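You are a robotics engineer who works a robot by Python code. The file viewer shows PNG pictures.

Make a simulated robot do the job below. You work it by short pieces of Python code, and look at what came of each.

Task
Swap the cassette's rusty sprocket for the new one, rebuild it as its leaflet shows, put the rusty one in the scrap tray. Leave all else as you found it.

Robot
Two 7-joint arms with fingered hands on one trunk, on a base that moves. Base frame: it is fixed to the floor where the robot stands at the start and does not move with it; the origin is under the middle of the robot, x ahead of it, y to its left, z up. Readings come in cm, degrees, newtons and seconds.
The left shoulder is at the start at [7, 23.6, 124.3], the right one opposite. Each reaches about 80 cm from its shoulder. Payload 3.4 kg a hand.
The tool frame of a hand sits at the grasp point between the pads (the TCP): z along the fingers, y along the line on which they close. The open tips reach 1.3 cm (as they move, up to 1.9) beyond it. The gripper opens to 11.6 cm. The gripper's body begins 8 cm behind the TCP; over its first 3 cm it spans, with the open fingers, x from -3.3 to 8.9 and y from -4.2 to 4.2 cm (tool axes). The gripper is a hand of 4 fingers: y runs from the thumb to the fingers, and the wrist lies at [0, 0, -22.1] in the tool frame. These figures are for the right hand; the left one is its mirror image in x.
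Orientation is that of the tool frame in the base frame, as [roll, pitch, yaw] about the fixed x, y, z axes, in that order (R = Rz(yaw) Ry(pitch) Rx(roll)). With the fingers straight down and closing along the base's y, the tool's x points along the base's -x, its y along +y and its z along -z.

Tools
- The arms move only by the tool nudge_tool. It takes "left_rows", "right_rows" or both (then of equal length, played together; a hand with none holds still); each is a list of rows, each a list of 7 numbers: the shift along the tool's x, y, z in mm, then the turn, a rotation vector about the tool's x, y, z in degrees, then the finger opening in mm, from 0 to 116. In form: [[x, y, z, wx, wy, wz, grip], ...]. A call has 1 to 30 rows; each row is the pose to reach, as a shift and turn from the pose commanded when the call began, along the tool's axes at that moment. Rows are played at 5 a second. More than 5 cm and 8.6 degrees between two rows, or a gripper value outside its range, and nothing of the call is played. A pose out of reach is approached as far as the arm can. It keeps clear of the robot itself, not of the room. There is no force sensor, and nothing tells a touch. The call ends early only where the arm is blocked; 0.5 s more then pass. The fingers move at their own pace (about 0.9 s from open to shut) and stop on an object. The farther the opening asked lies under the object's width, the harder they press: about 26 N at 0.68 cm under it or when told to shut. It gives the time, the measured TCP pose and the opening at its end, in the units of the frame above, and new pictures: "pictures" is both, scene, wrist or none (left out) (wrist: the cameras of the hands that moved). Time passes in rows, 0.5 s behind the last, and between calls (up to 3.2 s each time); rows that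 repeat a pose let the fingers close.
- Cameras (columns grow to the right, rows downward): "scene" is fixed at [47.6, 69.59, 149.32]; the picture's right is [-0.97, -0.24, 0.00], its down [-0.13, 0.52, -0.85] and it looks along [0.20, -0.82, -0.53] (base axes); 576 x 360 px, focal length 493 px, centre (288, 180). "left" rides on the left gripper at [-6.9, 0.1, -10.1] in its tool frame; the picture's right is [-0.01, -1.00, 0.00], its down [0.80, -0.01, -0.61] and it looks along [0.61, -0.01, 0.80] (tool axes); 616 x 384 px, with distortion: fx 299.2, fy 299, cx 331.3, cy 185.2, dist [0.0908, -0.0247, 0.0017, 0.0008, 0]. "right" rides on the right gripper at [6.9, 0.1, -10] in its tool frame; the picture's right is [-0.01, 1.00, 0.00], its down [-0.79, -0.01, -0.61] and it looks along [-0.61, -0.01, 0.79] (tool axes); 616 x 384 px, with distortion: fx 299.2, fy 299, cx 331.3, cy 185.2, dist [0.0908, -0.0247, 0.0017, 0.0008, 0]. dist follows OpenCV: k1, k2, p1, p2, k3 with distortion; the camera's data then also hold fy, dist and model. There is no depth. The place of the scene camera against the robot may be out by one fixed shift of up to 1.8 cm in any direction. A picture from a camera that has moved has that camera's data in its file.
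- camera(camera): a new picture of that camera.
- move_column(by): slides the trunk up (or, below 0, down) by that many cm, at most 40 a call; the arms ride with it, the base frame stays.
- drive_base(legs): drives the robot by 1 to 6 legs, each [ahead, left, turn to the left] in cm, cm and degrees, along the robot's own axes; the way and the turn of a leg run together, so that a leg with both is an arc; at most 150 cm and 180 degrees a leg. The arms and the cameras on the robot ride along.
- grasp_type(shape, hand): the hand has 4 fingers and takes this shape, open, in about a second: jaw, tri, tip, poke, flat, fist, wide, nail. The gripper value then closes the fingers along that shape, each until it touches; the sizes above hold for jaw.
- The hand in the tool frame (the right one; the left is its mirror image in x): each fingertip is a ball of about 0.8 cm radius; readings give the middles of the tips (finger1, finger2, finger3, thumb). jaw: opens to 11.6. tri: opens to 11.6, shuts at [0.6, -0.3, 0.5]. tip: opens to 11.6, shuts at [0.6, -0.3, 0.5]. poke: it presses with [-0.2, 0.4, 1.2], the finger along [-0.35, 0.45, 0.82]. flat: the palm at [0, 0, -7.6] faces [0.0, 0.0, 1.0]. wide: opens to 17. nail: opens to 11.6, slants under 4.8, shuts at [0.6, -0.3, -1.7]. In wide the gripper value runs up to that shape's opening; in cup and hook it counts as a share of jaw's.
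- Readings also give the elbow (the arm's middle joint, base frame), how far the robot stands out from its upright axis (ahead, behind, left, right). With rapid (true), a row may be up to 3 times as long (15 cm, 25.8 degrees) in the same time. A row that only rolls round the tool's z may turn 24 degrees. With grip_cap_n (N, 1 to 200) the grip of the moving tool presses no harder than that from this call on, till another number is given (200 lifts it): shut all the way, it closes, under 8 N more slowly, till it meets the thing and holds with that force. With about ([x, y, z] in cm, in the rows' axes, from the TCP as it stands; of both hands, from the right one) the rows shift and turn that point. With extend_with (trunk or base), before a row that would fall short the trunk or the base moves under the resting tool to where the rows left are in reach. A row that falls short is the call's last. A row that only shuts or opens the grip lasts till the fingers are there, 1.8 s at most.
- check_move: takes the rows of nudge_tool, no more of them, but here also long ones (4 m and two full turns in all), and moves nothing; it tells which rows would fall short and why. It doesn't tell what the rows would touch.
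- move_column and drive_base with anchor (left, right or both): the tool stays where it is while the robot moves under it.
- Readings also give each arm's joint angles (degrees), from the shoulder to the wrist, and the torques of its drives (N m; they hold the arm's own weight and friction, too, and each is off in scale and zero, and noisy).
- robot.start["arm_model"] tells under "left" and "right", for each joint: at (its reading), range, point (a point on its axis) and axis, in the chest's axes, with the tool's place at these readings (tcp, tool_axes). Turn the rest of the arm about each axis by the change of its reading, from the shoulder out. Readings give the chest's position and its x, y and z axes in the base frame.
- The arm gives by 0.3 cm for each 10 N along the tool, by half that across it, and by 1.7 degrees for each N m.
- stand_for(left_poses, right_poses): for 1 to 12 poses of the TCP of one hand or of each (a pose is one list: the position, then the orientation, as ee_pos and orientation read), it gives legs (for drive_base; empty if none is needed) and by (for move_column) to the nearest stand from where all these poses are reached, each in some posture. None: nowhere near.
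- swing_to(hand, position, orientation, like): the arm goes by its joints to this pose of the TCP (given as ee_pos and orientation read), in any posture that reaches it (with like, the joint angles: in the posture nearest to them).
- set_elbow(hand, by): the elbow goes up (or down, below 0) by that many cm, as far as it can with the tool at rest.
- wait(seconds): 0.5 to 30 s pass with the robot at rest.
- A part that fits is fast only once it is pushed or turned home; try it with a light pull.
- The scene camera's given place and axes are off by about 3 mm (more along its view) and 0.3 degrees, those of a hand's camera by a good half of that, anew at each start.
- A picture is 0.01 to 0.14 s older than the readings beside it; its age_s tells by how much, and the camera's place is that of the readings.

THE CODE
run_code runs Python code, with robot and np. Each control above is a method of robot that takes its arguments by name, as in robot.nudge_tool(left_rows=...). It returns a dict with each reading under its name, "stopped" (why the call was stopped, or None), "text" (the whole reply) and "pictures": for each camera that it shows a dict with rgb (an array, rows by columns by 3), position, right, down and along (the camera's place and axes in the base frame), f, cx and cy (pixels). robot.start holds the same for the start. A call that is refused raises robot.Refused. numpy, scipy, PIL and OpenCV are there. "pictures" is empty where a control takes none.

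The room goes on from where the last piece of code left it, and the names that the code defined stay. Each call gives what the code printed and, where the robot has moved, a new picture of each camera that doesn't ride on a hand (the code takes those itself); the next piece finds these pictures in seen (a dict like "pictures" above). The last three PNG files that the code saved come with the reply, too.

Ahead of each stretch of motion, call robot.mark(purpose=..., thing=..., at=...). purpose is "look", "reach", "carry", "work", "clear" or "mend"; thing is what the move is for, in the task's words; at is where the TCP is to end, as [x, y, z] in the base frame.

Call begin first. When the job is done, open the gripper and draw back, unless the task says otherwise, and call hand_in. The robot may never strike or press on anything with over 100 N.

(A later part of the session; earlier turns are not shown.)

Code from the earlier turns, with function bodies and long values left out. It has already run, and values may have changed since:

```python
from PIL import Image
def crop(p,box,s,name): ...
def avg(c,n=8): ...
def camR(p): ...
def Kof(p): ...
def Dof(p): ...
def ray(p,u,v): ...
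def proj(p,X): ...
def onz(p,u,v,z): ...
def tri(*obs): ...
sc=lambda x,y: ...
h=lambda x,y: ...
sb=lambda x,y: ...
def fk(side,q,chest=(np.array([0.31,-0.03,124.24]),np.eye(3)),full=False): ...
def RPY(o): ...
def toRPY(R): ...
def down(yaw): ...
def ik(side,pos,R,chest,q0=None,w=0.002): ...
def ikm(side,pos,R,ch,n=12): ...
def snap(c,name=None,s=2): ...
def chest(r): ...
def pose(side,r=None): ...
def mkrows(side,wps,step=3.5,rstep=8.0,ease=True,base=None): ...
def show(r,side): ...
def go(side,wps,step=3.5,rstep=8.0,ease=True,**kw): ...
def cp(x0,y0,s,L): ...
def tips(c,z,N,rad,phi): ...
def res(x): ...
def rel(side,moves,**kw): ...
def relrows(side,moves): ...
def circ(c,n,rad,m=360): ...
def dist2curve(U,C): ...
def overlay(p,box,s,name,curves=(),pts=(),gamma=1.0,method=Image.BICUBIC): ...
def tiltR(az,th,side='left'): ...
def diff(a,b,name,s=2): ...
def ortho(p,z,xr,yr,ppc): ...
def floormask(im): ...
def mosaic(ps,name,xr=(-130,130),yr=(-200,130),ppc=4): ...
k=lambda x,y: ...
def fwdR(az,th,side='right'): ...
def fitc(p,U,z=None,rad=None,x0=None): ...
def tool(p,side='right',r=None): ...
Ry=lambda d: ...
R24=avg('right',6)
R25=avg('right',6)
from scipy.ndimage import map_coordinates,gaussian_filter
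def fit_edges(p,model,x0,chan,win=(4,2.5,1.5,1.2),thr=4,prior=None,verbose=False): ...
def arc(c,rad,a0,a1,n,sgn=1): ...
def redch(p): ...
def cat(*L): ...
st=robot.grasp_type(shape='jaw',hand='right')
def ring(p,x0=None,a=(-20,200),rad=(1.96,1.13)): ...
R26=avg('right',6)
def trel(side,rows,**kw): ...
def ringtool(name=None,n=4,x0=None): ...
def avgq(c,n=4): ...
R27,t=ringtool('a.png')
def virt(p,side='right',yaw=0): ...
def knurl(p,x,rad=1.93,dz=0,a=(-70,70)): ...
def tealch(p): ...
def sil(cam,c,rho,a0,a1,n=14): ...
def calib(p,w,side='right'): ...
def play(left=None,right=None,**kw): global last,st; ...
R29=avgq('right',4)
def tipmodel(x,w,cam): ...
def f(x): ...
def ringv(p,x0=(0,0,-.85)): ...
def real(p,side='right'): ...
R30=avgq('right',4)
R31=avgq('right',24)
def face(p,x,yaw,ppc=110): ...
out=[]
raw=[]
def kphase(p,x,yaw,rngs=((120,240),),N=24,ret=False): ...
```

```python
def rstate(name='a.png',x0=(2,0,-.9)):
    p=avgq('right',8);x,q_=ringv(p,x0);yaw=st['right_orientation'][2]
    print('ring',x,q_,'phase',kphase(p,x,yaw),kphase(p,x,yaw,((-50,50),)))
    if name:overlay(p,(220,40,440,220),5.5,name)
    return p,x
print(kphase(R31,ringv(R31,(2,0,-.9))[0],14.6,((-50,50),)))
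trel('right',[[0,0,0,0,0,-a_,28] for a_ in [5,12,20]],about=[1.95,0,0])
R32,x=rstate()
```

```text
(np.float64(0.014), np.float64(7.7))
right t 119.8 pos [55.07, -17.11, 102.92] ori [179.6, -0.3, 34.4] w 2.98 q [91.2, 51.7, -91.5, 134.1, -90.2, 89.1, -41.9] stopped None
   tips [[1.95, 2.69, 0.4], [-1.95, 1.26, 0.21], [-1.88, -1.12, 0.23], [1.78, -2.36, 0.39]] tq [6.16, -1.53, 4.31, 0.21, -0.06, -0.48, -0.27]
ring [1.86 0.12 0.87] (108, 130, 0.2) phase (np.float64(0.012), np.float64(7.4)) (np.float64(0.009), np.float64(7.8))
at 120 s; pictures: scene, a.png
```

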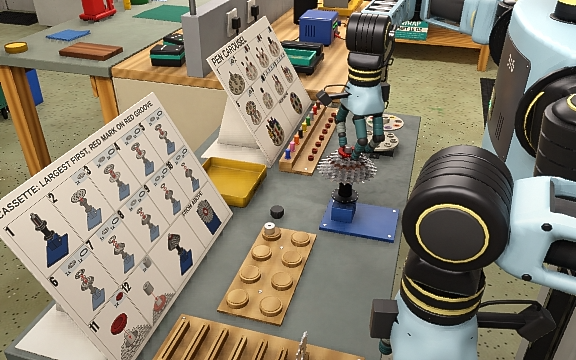

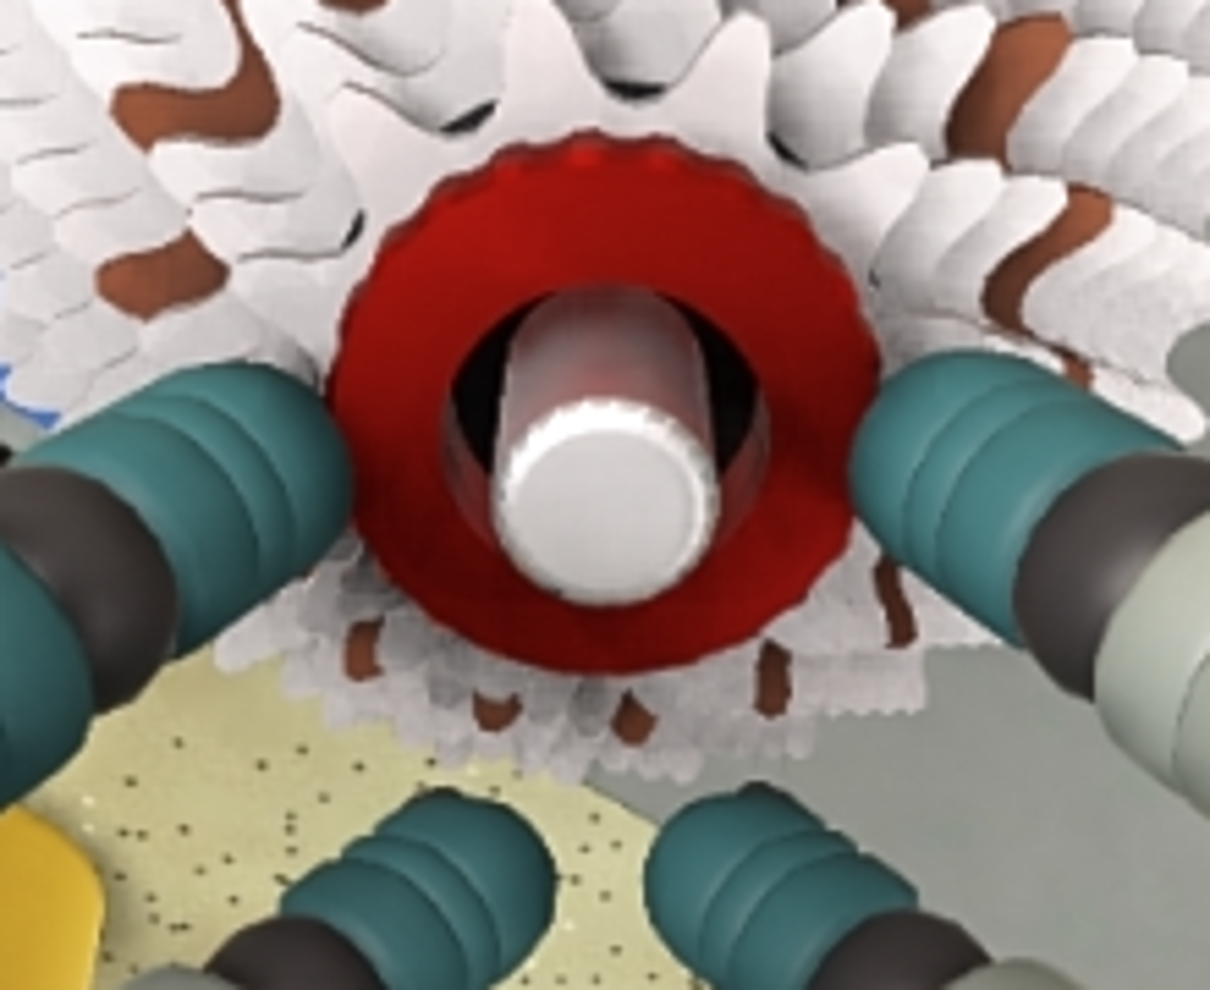

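```python
trel('right',[[0,0,.5,0,0,0,20]]*4+[[0,0,.5,0,0,-a_,20] for a_ in [5,12,20]],about=[1.88,0,0],grip_cap_n=24)
R33,x=rstate()
```

```text
right t 121.7 pos [55.53, -17.63, 102.83] ori [179.8, -0.3, 53.7] w 2.83 q [90.7, 52.7, -91.0, 133.4, -90.2, 89.2, -62.8] stopped None
   tips [[1.95, 2.69, 0.4], [-1.95, 0.44, -0.02], [-1.92, -0.48, 0.08], [2.01, -2.47, 0.35]] tq [6.77, -2.31, 5.0, 0.4, -0.3, -0.74, -0.88]
ring [1.91 0.14 0.84] (110, 130, 0.19) phase (np.float64(0.013), np.float64(8.0)) (np.float64(0.007), np.float64(7.8))
at 122 s; pictures: scene, a.png
```

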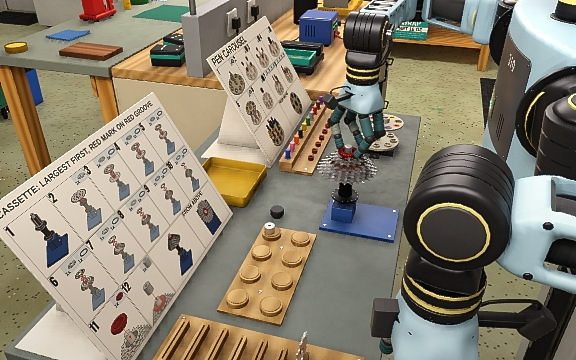

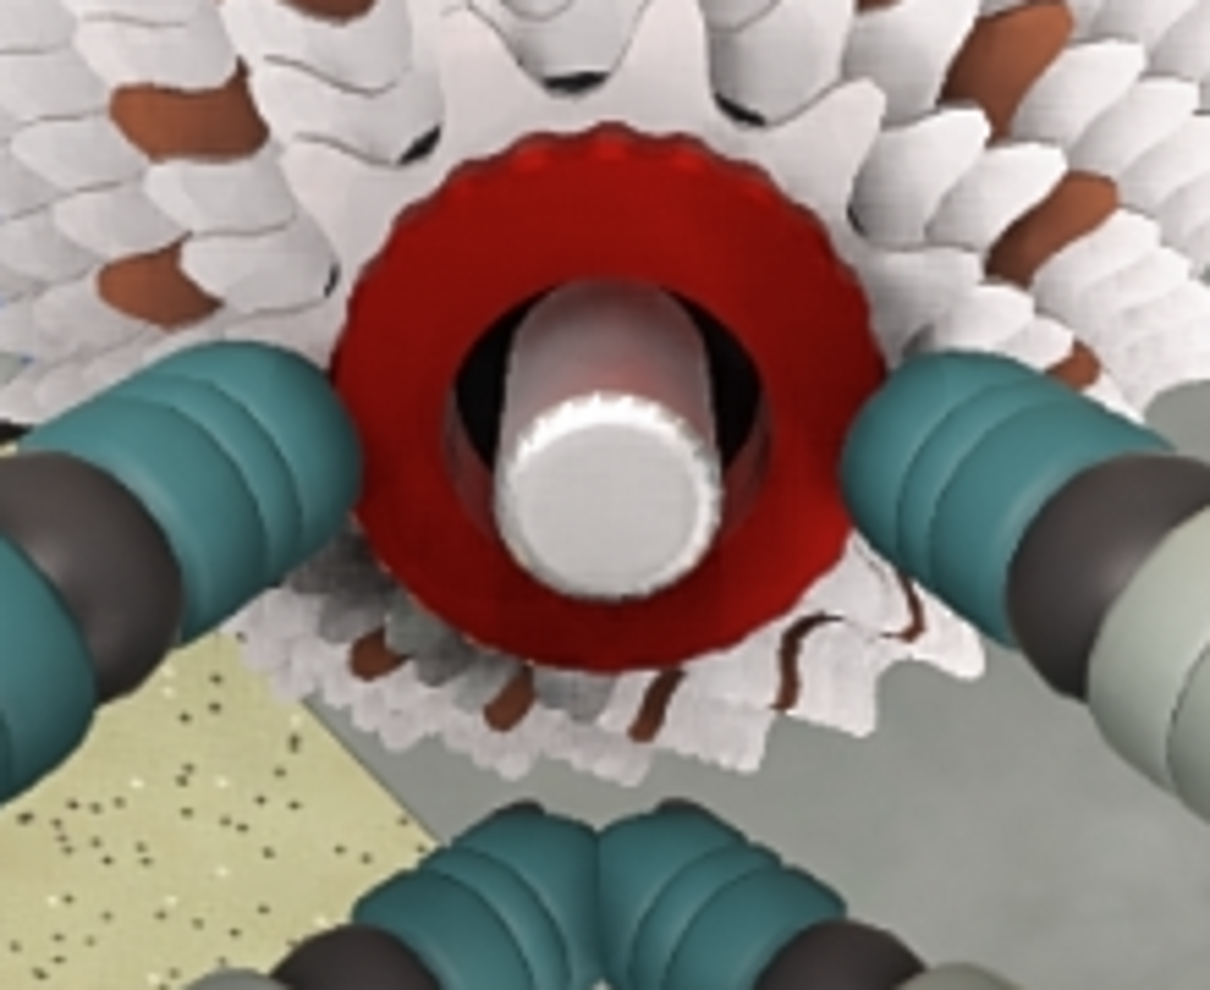

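```python
trel('right',[[0,0,0,0,0,a_,20] for a_ in [4,8,12]],about=[1.9,0,0])
R34,x=rstate()
```

```text
right t 122.8 pos [55.35, -17.45, 102.8] ori [179.8, -0.3, 43.8] w 2.82 q [90.4, 52.3, -90.7, 134.0, -90.4, 89.4, -52.2] stopped None
   tips [[1.95, 2.69, 0.4], [-1.95, 0.44, -0.02], [-1.92, -0.48, 0.08], [1.71, -2.42, 0.33]] tq [5.7, -1.01, 3.62, -0.26, 0.29, -0.12, 0.79]
ring [1.78 0.15 0.85] (109, 130, 0.2) phase (np.float64(0.011), np.float64(7.6)) (np.float64(0.006), np.float64(7.9))
at 123 s; pictures: scene, a.png
```

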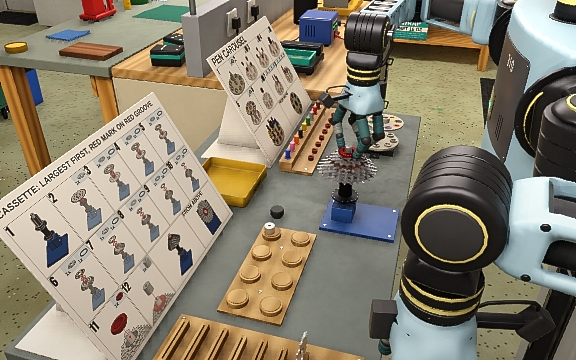

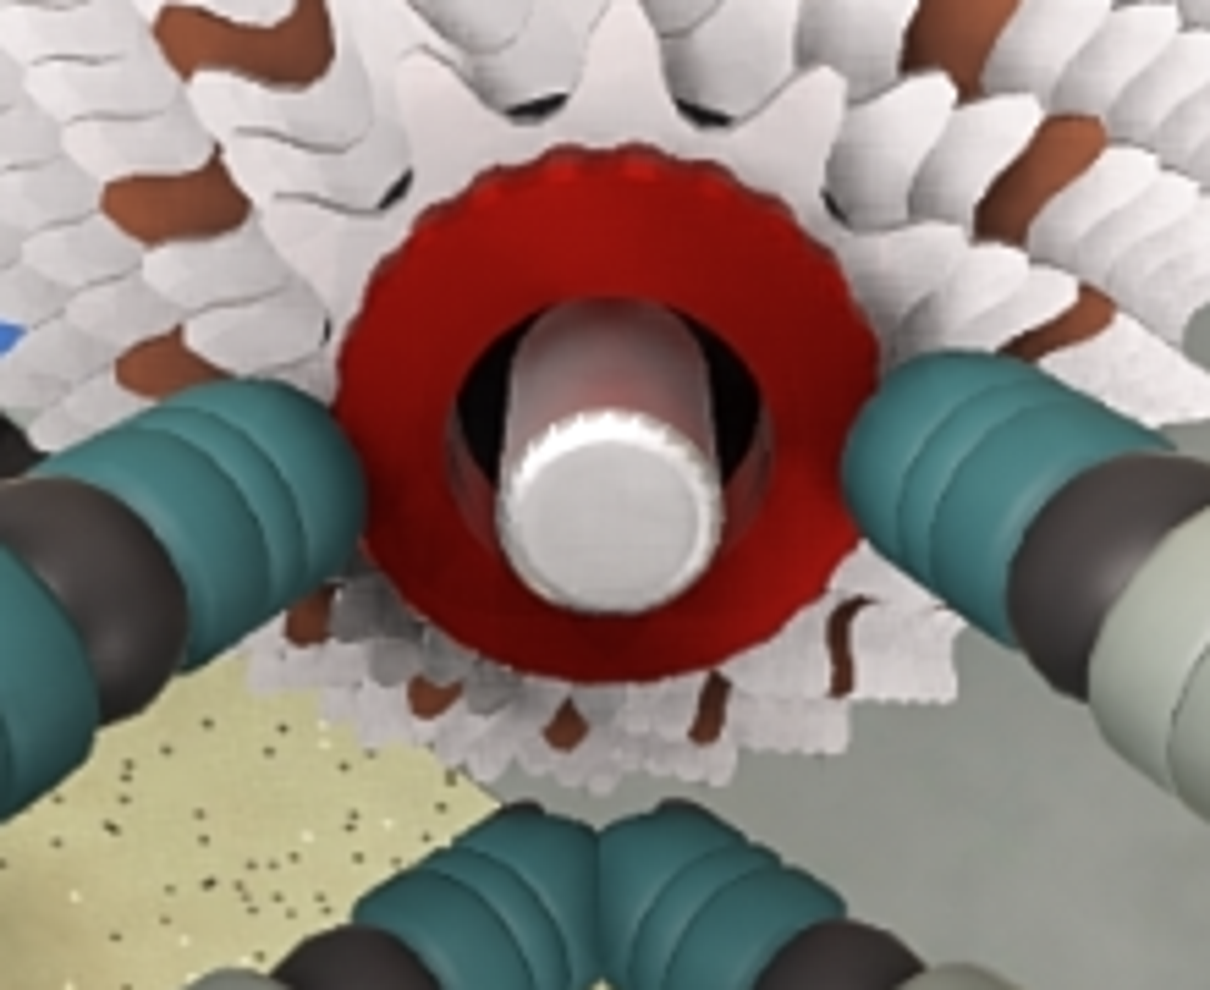

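```python
AX=np.array([56.92,-15.93])
robot.mark(purpose='clear',thing='lockring',at=[56.9,-14,103.8])
trel('right',[[0,0,-2,0,0,-3,30],[0,0,-4.5,0,0,-3,54],[0,0,-9,0,0,-3,54],[0,0,-12,0,0,-3,54]],about=[1.9,0,0])
def nearpose(yaw,z,c=None):
    R=down(yaw);c=AX if c is None else c;return np.r_[c[:2],z]-R@[1.9,0,0],R
azL=-82
pL=np.r_[AX-9.5*np.array([np.cos(np.radians(azL)),np.sin(np.radians(azL))]),102.6];RL=tiltR(azL,47)
rr=mkrows('right',[(*nearpose(y_,103.7),54) for y_ in (20,-10,-40,-60,-82)],rstep=8.3)
rl=mkrows('left',[([52,26,108],down(-25),116),([54,6,106],tiltR(-70,30),116),(pL,RL,116)],rstep=8.3,step=3.8)
n=max(len(rr),len(rl));print(len(rr),len(rl));rr+=[rr[-1]]*(n-len(rr));rl=[[0,0,0,0,0,0,116]]*(n-len(rl))+rl
t=robot.check_move(left_rows=rl,right_rows=rr)['text'];print(t)
if 'short' not in t:
    robot.mark(purpose='look',thing='lockring',at=pL.tolist())
    play(left=rl,right=rr)
    def side(name='b.png',z=102.3,w=62,s=10,**kw):
        p=avgq('left',6);u,v=proj(p,[*AX,z])[0];u,v=int(u),int(v);box=(u-w,v-int(w*.55),u+w,v+int(w*.55))
        overlay(p,box,s,name,**kw);Image.open(name).rotate(180).save(name);p['box']=box;return p
    L11=side();R35,x=rstate(x0=(1.9,0,-1.6))
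```

```text
right t 124.0 pos [55.47, -17.26, 103.58] ori [179.9, -0.2, 45.8] w 5.47 q [92.5, 52.1, -90.2, 133.7, -88.0, 90.1, -54.1] stopped None
   tips [[1.88, 3.57, 0.46], [-1.92, 3.47, 0.4], [-1.86, -3.52, 0.39], [1.89, -3.58, 0.55]] tq [10.1, -0.74, 8.25, -0.31, -0.16, -0.04, 0.07]
17 16
left hand would fall short: row 3, 4, 5, 7, 8, 9, 10, 11, 12, 13, 14, 15, 16, 17 (row 3: joint 4 at its end (1 is at the shoulder); short by 1.3 cm and 3.0 degrees; another posture of the arm reaches the last pose; with extend_with the robot looks for a place from which the rows are in reach)
left fingertips at the last pose, as now bent (base frame): [[48.8, -6.6, 100.9], [49.2, -9.2, 103.6], [62.2, -7.3, 103.7], [61.9, -4.8, 100.9]]
right fingertips at the last pose, as now bent (base frame): [[53.3, -16.5, 103.3], [53.0, -12.7, 103.3], [59.8, -11.7, 103.3], [60.4, -15.5, 103.2]]
at 124 s; pictures: scene
```

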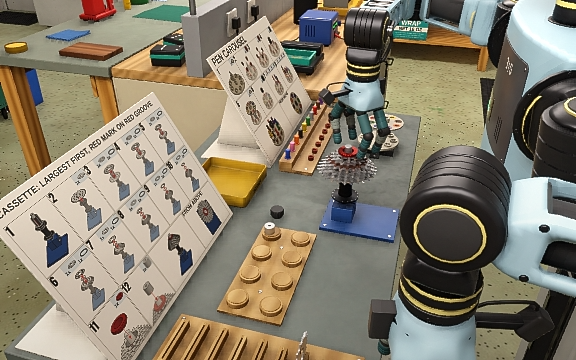

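```python
rr=mkrows('right',[(*nearpose(y_,103.7),54) for y_ in (20,-10,-40,-60,-82)],rstep=8.3)
rl=mkrows('left',[([54,36,108],down(-10),116),([61,18,107],tiltR(-45,10),116),([59,2,105],tiltR(-72,32),116),(pL,RL,116)],rstep=8.3,step=4.2)
n=max(len(rr),len(rl));print(len(rr),len(rl));rr+=[rr[-1]]*(n-len(rr));rl=[[0,0,0,0,0,0,116]]*(n-len(rl))+rl
t=robot.check_move(left_rows=rl,right_rows=rr)['text'];print(t)
def side(name='b.png',z=102.3,w=62,s=10,**kw):
    p=avgq('left',6);u,v=proj(p,[*AX,z])[0];u,v=int(u),int(v);box=(u-w,v-int(w*.55),u+w,v+int(w*.55))
    overlay(p,box,s,name,**kw);Image.open(name).rotate(180).save(name);p['box']=box;return p
if 'short' not in t:
    robot.mark(purpose='look',thing='lockring',at=pL.tolist())
    play(left=rl,right=rr)
    L11=side(w=75,s=9);R35,x=rstate(x0=(1.9,0,-1.6))
```

```text
17 15
every row is in reach
left fingertips at the last pose, as now bent (base frame): [[48.8, -6.6, 100.9], [49.2, -9.2, 103.6], [62.2, -7.3, 103.7], [61.9, -4.8, 100.9]]
right fingertips at the last pose, as now bent (base frame): [[53.3, -16.5, 103.3], [53.0, -12.7, 103.3], [59.8, -11.7, 103.3], [60.4, -15.5, 103.2]]
left t 128.7 pos [55.52, -6.38, 102.5] ori [180.0, -47.1, -82.0] w 11.59 q [62.8, 50.4, -80.1, 135.7, -111.3, 47.1, 91.4] stopped None
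   tips [[-1.92, 6.54, 0.42], [1.87, 6.64, 0.49], [1.98, -6.7, 0.58], [-1.87, -6.6, 0.44]] tq [7.86, 0.23, 6.64, 2.1, -0.1, -0.69, -0.04]
right t 128.7 pos [56.62, -14.1, 103.62] ori [179.8, -0.4, -81.6] w 5.42 q [93.3, 43.6, -91.5, 128.3, -87.6, 89.5, 76.2] stopped None
   tips [[1.95, 3.47, 0.42], [-1.93, 3.49, 0.38], [-1.86, -3.52, 0.39], [1.9, -3.49, 0.48]] tq [10.15, -1.2, 8.68, -0.37, -0.24, -0.07, 0.1]
ring [ 1.84 -0.02  1.71] (130, 130, 0.3) phase (np.float64(0.019), np.float64(7.8)) (np.float64(0.022), np.float64(7.4))
at 129 s; pictures: scene, b.png, a.png
```

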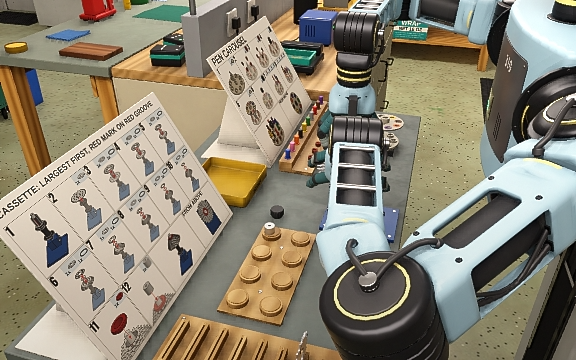

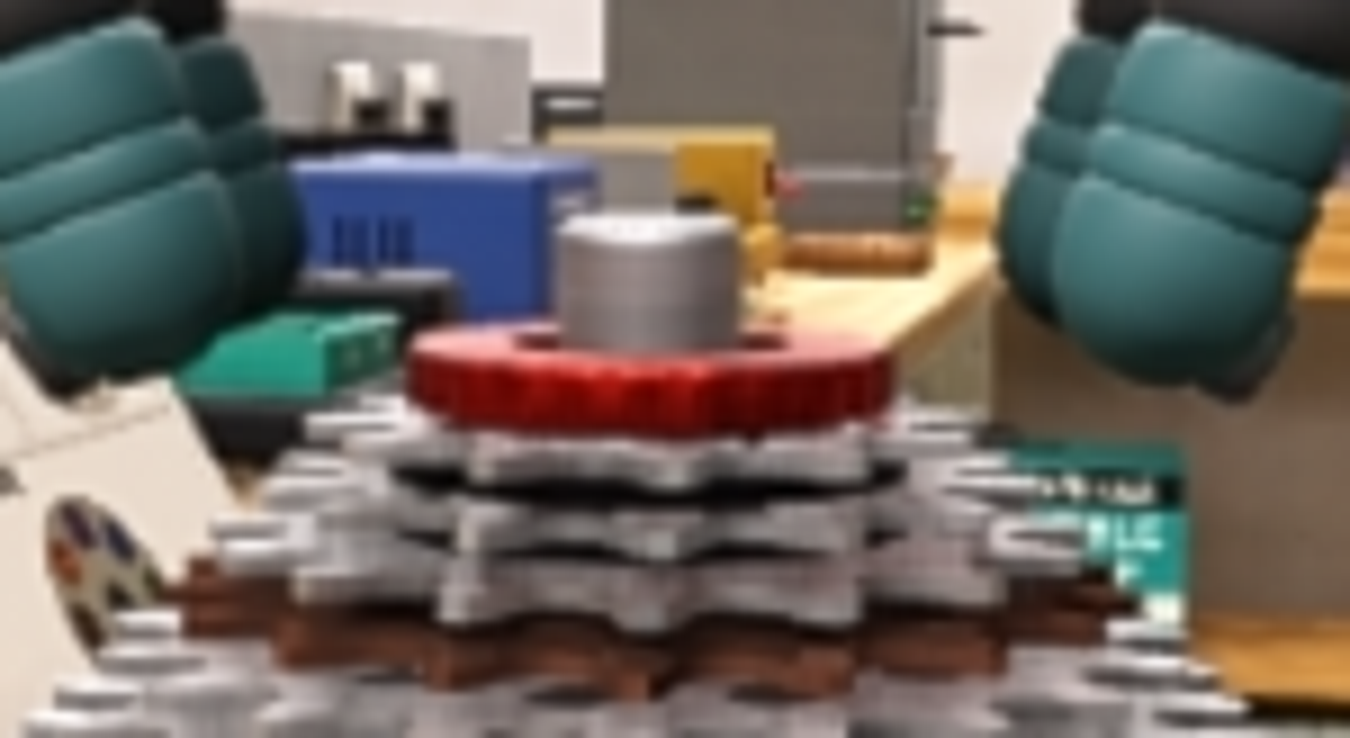

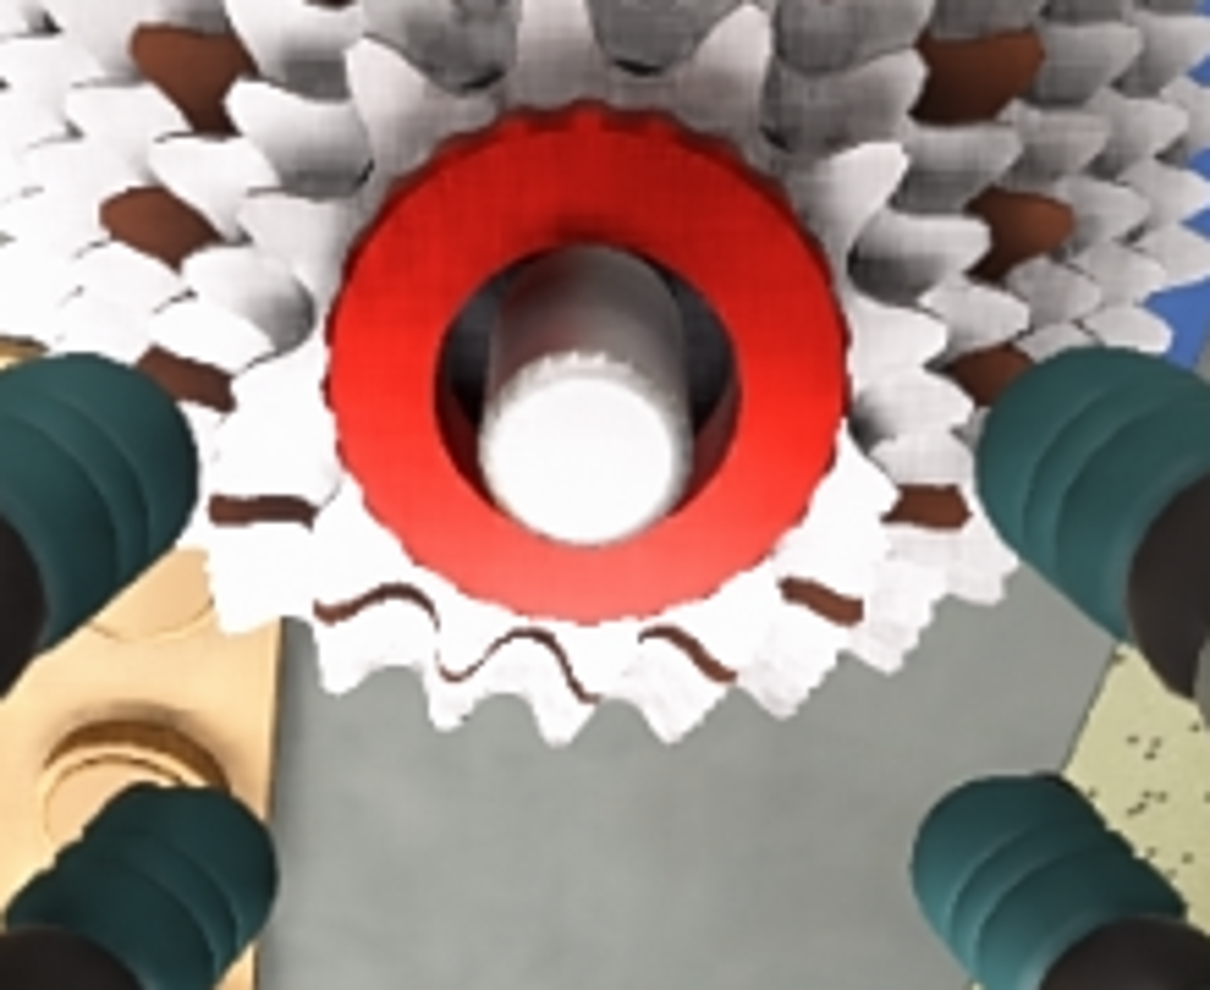

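```python
robot.mark(purpose='reach',thing='lockring',at=[56.65,-14.1,102.95])
trel('right',[[0,0,3,0,0,0,52],[0,0,6.2,0,0,0,50]]+[[0,0,6.2,0,0,0,28]]*4,grip_cap_n=12)
L12=side(w=62,s=11);R36,x=rstate(x0=(1.9,0,-1.1))
```

```text
right t 131.0 pos [56.69, -14.02, 103.11] ori [179.9, -0.4, -81.5] w 2.91 q [92.7, 43.4, -92.1, 128.3, -88.7, 89.0, 76.3] stopped None
   tips [[1.9, 2.57, 0.48], [-1.93, 0.95, 0.12], [-1.92, -1.01, 0.11], [1.94, -2.36, 0.49]] tq [10.03, 0.12, 7.43, 0.51, 0.2, 0.21, 0.11]
ring [1.93 0.06 1.05] (110, 130, 0.21) phase (np.float64(0.014), np.float64(7.9)) (np.float64(0.017), np.float64(7.8))
at 131 s; pictures: scene, b.png, a.png
```

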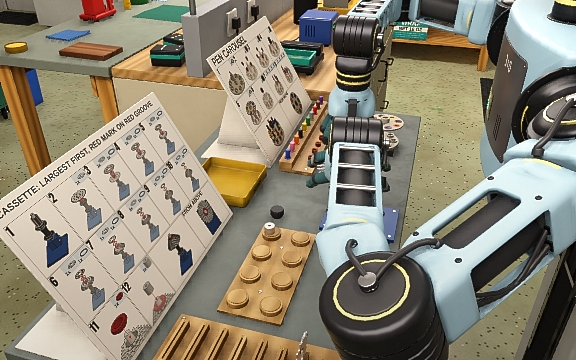

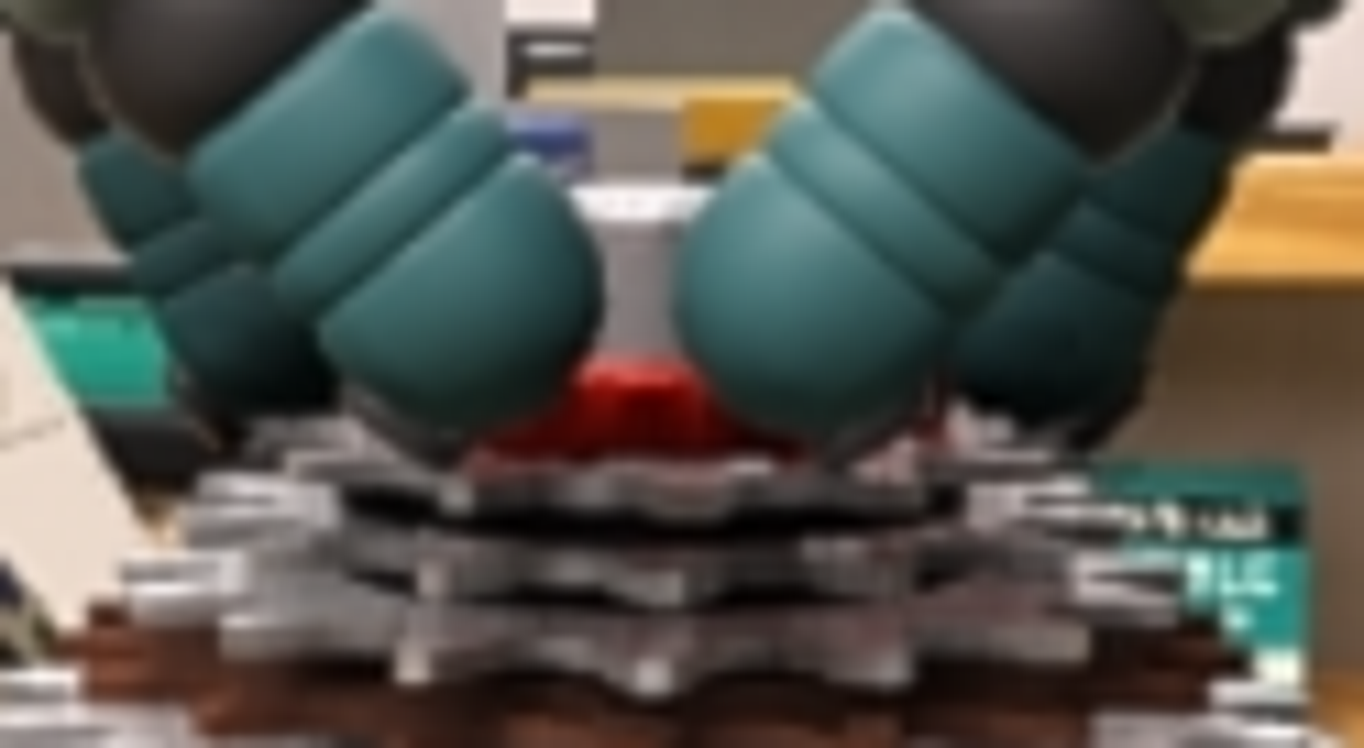

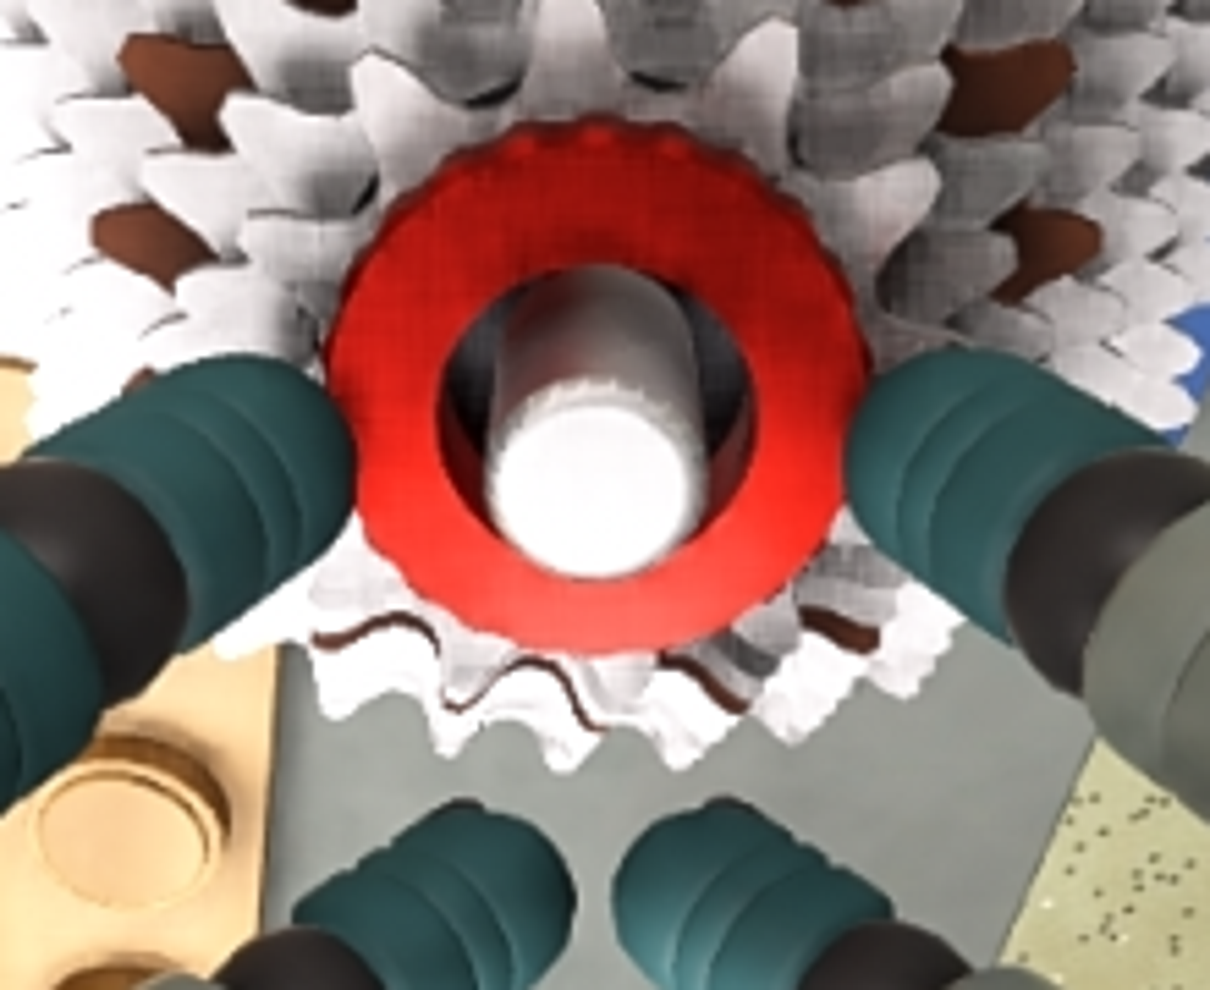

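```python
robot.mark(purpose='work',thing='lockring',at=[56.65,-14.1,103.7])
trel('right',[[0,0,0,0,0,0,46],[0,0,3,0,0,0,46],[0,0,3,0,0,0,46]]+[[0,0,3,0,0,0,20]]*4+[[0,0,z,0,0,0,20] for z in (1.5,0,-1.5,-3,-4.5)],grip_cap_n=24)
L13=side(w=62,s=11);R37,x=rstate(x0=(1.9,0,-1.0))
```

```text
right t 134.8 pos [56.67, -14.07, 103.15] ori [179.9, 0.1, -81.6] w 2.79 q [92.6, 44.0, -91.8, 128.9, -88.7, 88.7, 76.3] stopped None
   tips [[1.87, 2.48, 0.5], [-1.92, 0.67, -0.14], [-1.92, -0.48, -0.05], [1.88, -2.52, 0.39]] tq [13.4, -0.07, 12.67, -0.24, 0.15, 0.51, 0.01]
ring [1.87 0.03 1.11] (110, 130, 0.2) phase (np.float64(0.011), np.float64(7.8)) (np.float64(0.016), np.float64(7.8))
at 135 s; pictures: scene, b.png, a.png
```

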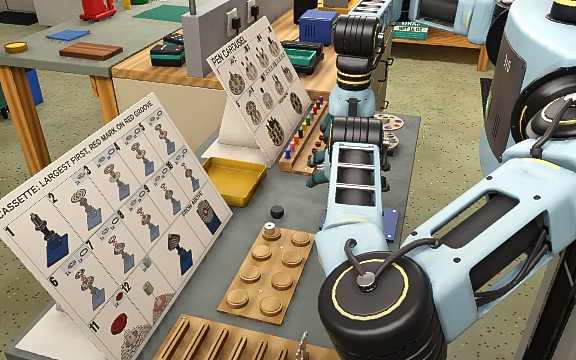

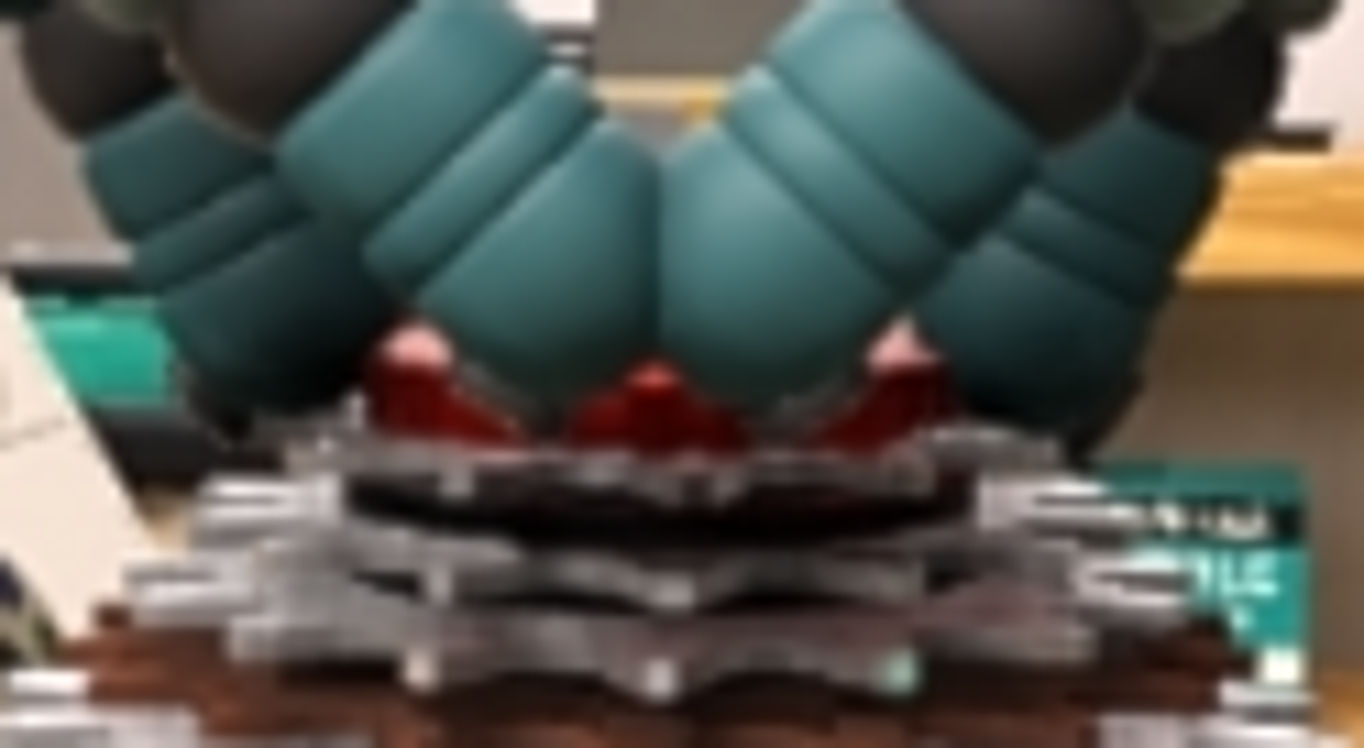

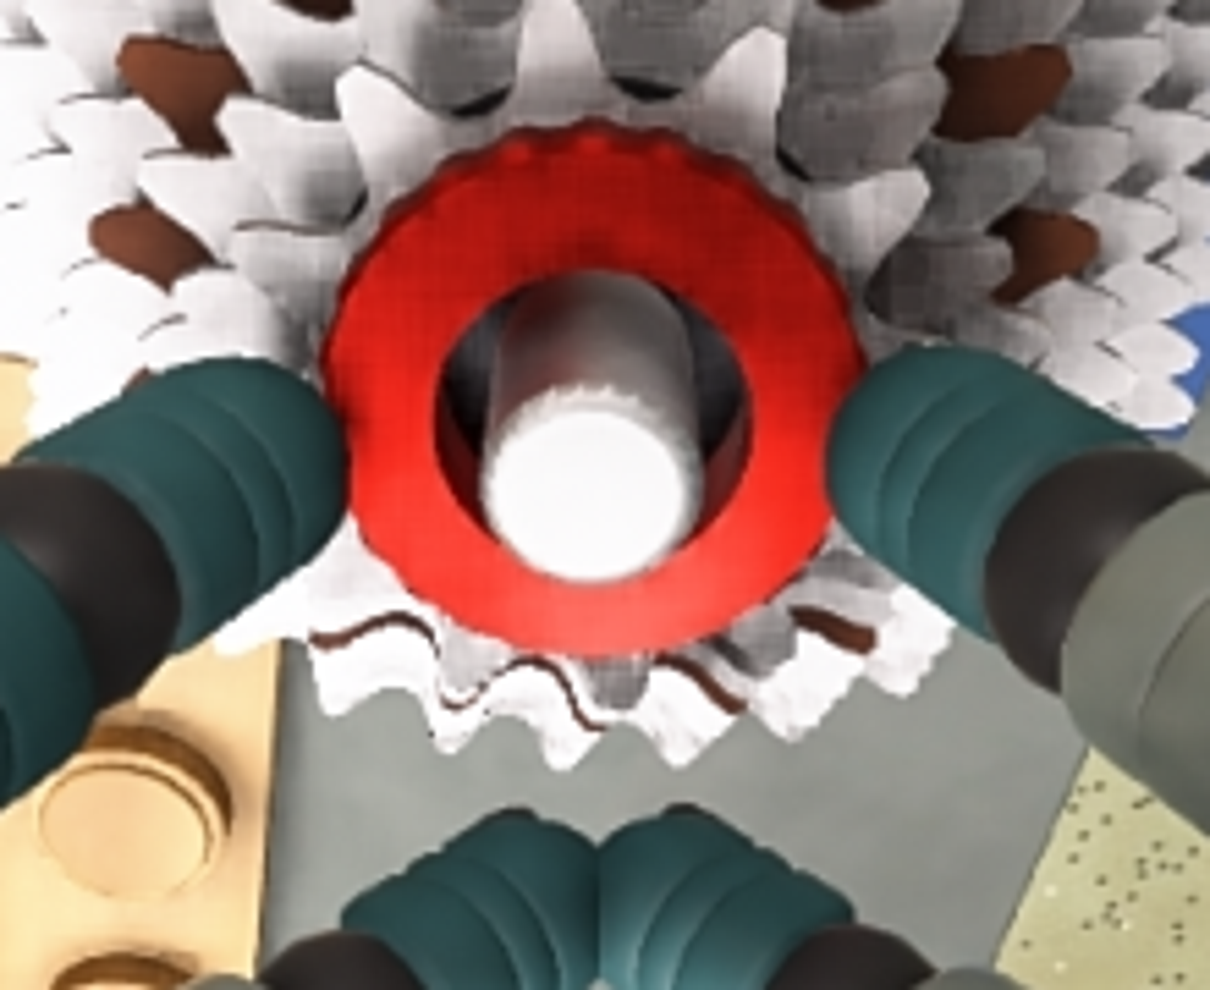

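```python
robot.mark(purpose='reach',thing='lockring',at=[56.65,-14.1,103.4])
trel('right',[[0,0,3,0,0,0,20],[0,0,4,0,0,0,46],[0,0,0,0,0,0,46],[0,0,-4,0,0,0,44],[0,0,-5,0,0,0,24],[0,0,-5,0,0,0,24],[0,0,-3,0,0,0,24],[0,0,1,0,0,0,24],[0,0,4.5,0,0,0,24]])
L14=side(w=62,s=11);R38,x=rstate(x0=(1.9,0,-1.4))
```

```text
right t 137.9 pos [56.54, -13.94, 103.45] ori [-180.0, -0.7, -81.5] w 2.51 q [92.9, 43.3, -91.5, 128.2, -88.3, 89.6, 76.4] stopped None
   tips [[1.89, 1.95, 0.53], [-1.89, 2.07, 0.4], [-1.89, -2.06, 0.35], [1.92, -2.0, 0.38]] tq [6.5, -1.22, 3.55, -0.02, -0.12, -0.26, 0.1]
ring [ 1.95 -0.05  1.5 ] (95, 130, 0.2) phase (np.float64(0.022), np.float64(8.1)) (np.float64(0.016), np.float64(7.5))
at 138 s; pictures: scene, b.png, a.png
```

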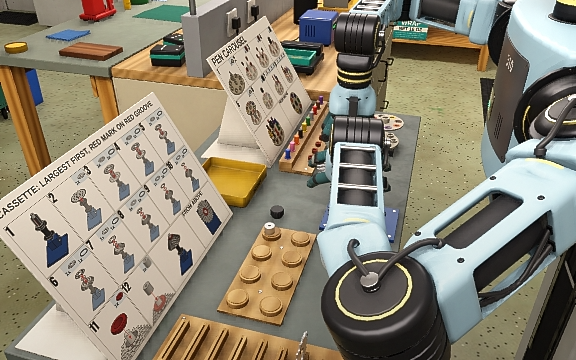

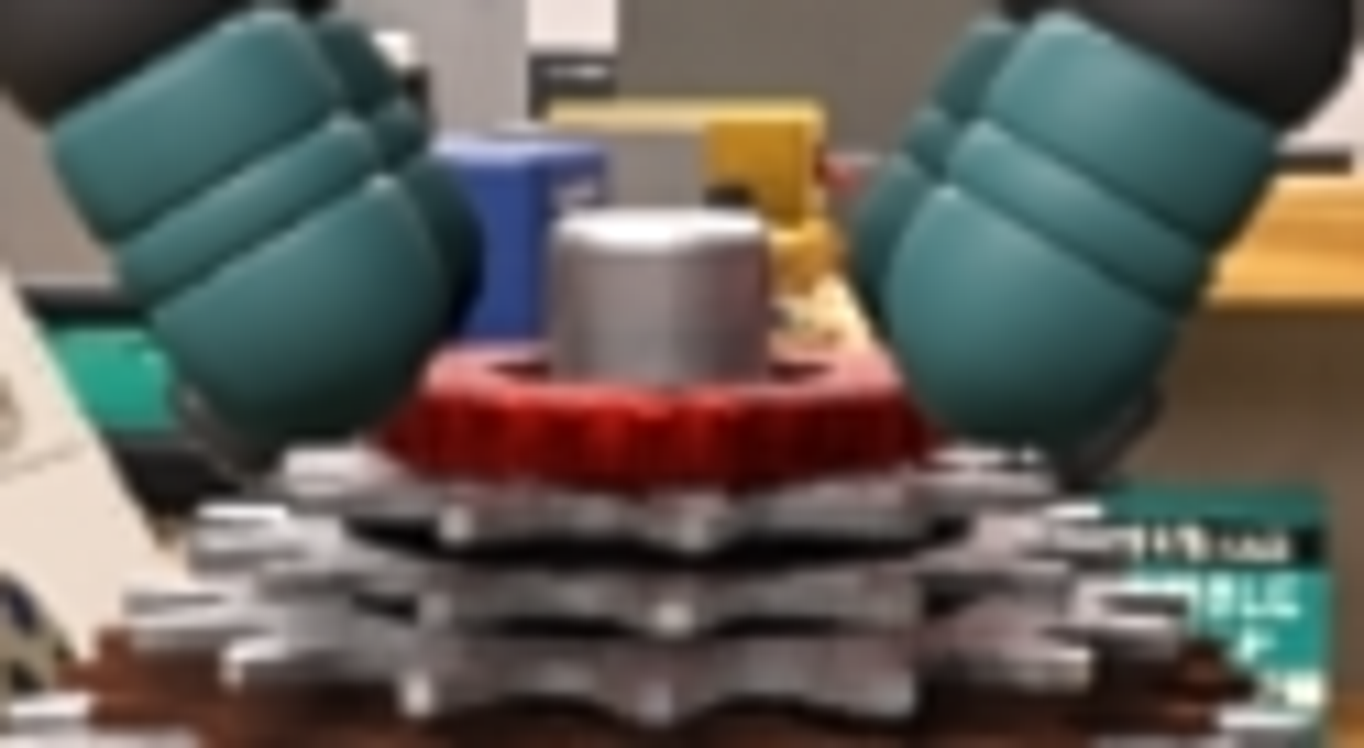

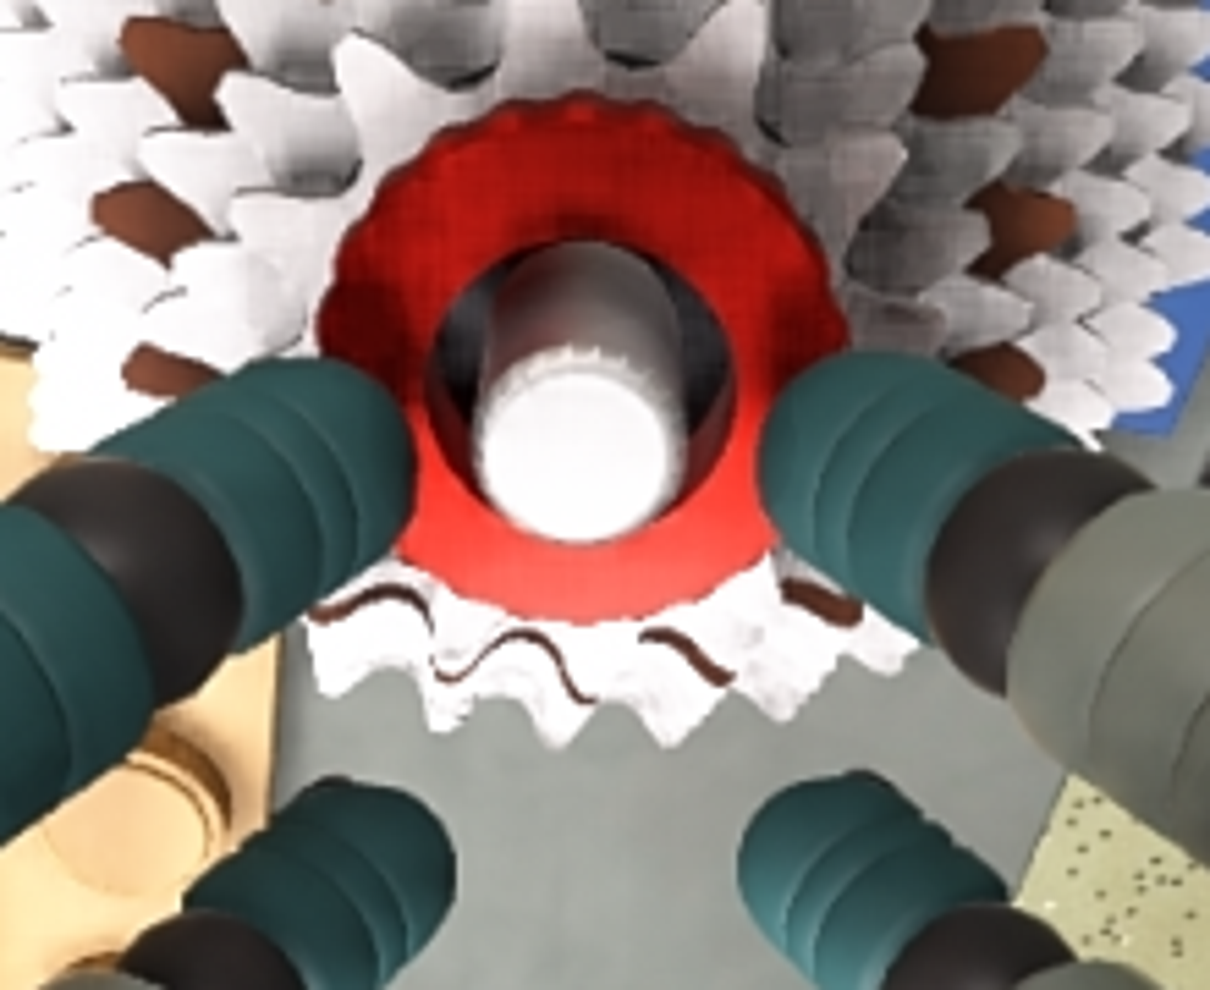

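```python
robot.mark(purpose='work',thing='lockring',at=[56,-14.3,103.4])
trel('right',[[0,0,0,0,0,0,8]]*3+[[0,0,0,0,0,-a_,8] for a_ in [5,12,20]],about=[1.92,0,0],grip_cap_n=16)
L15=side(w=62,s=11);R39,x=rstate(x0=(1.9,0,-1.5))
```

```text
right t 139.7 pos [56.01, -14.24, 103.66] ori [179.9, -0.8, -62.2] w 1.81 q [94.7, 43.9, -93.2, 129.9, -87.8, 88.5, 58.1] stopped None
   tips [[1.91, 1.91, 0.39], [-1.83, 0.49, 0.11], [-1.9, -0.64, 0.08], [1.88, -1.74, 0.39]] tq [6.59, -0.99, 3.66, 0.26, 0.07, -0.08, -0.07]
ring [1.98 0.02 1.52] (82, 130, 0.1) phase (np.float64(0.012), np.float64(11.2)) (np.float64(0.016), np.float64(10.1))
at 140 s; pictures: scene, b.png, a.png
```

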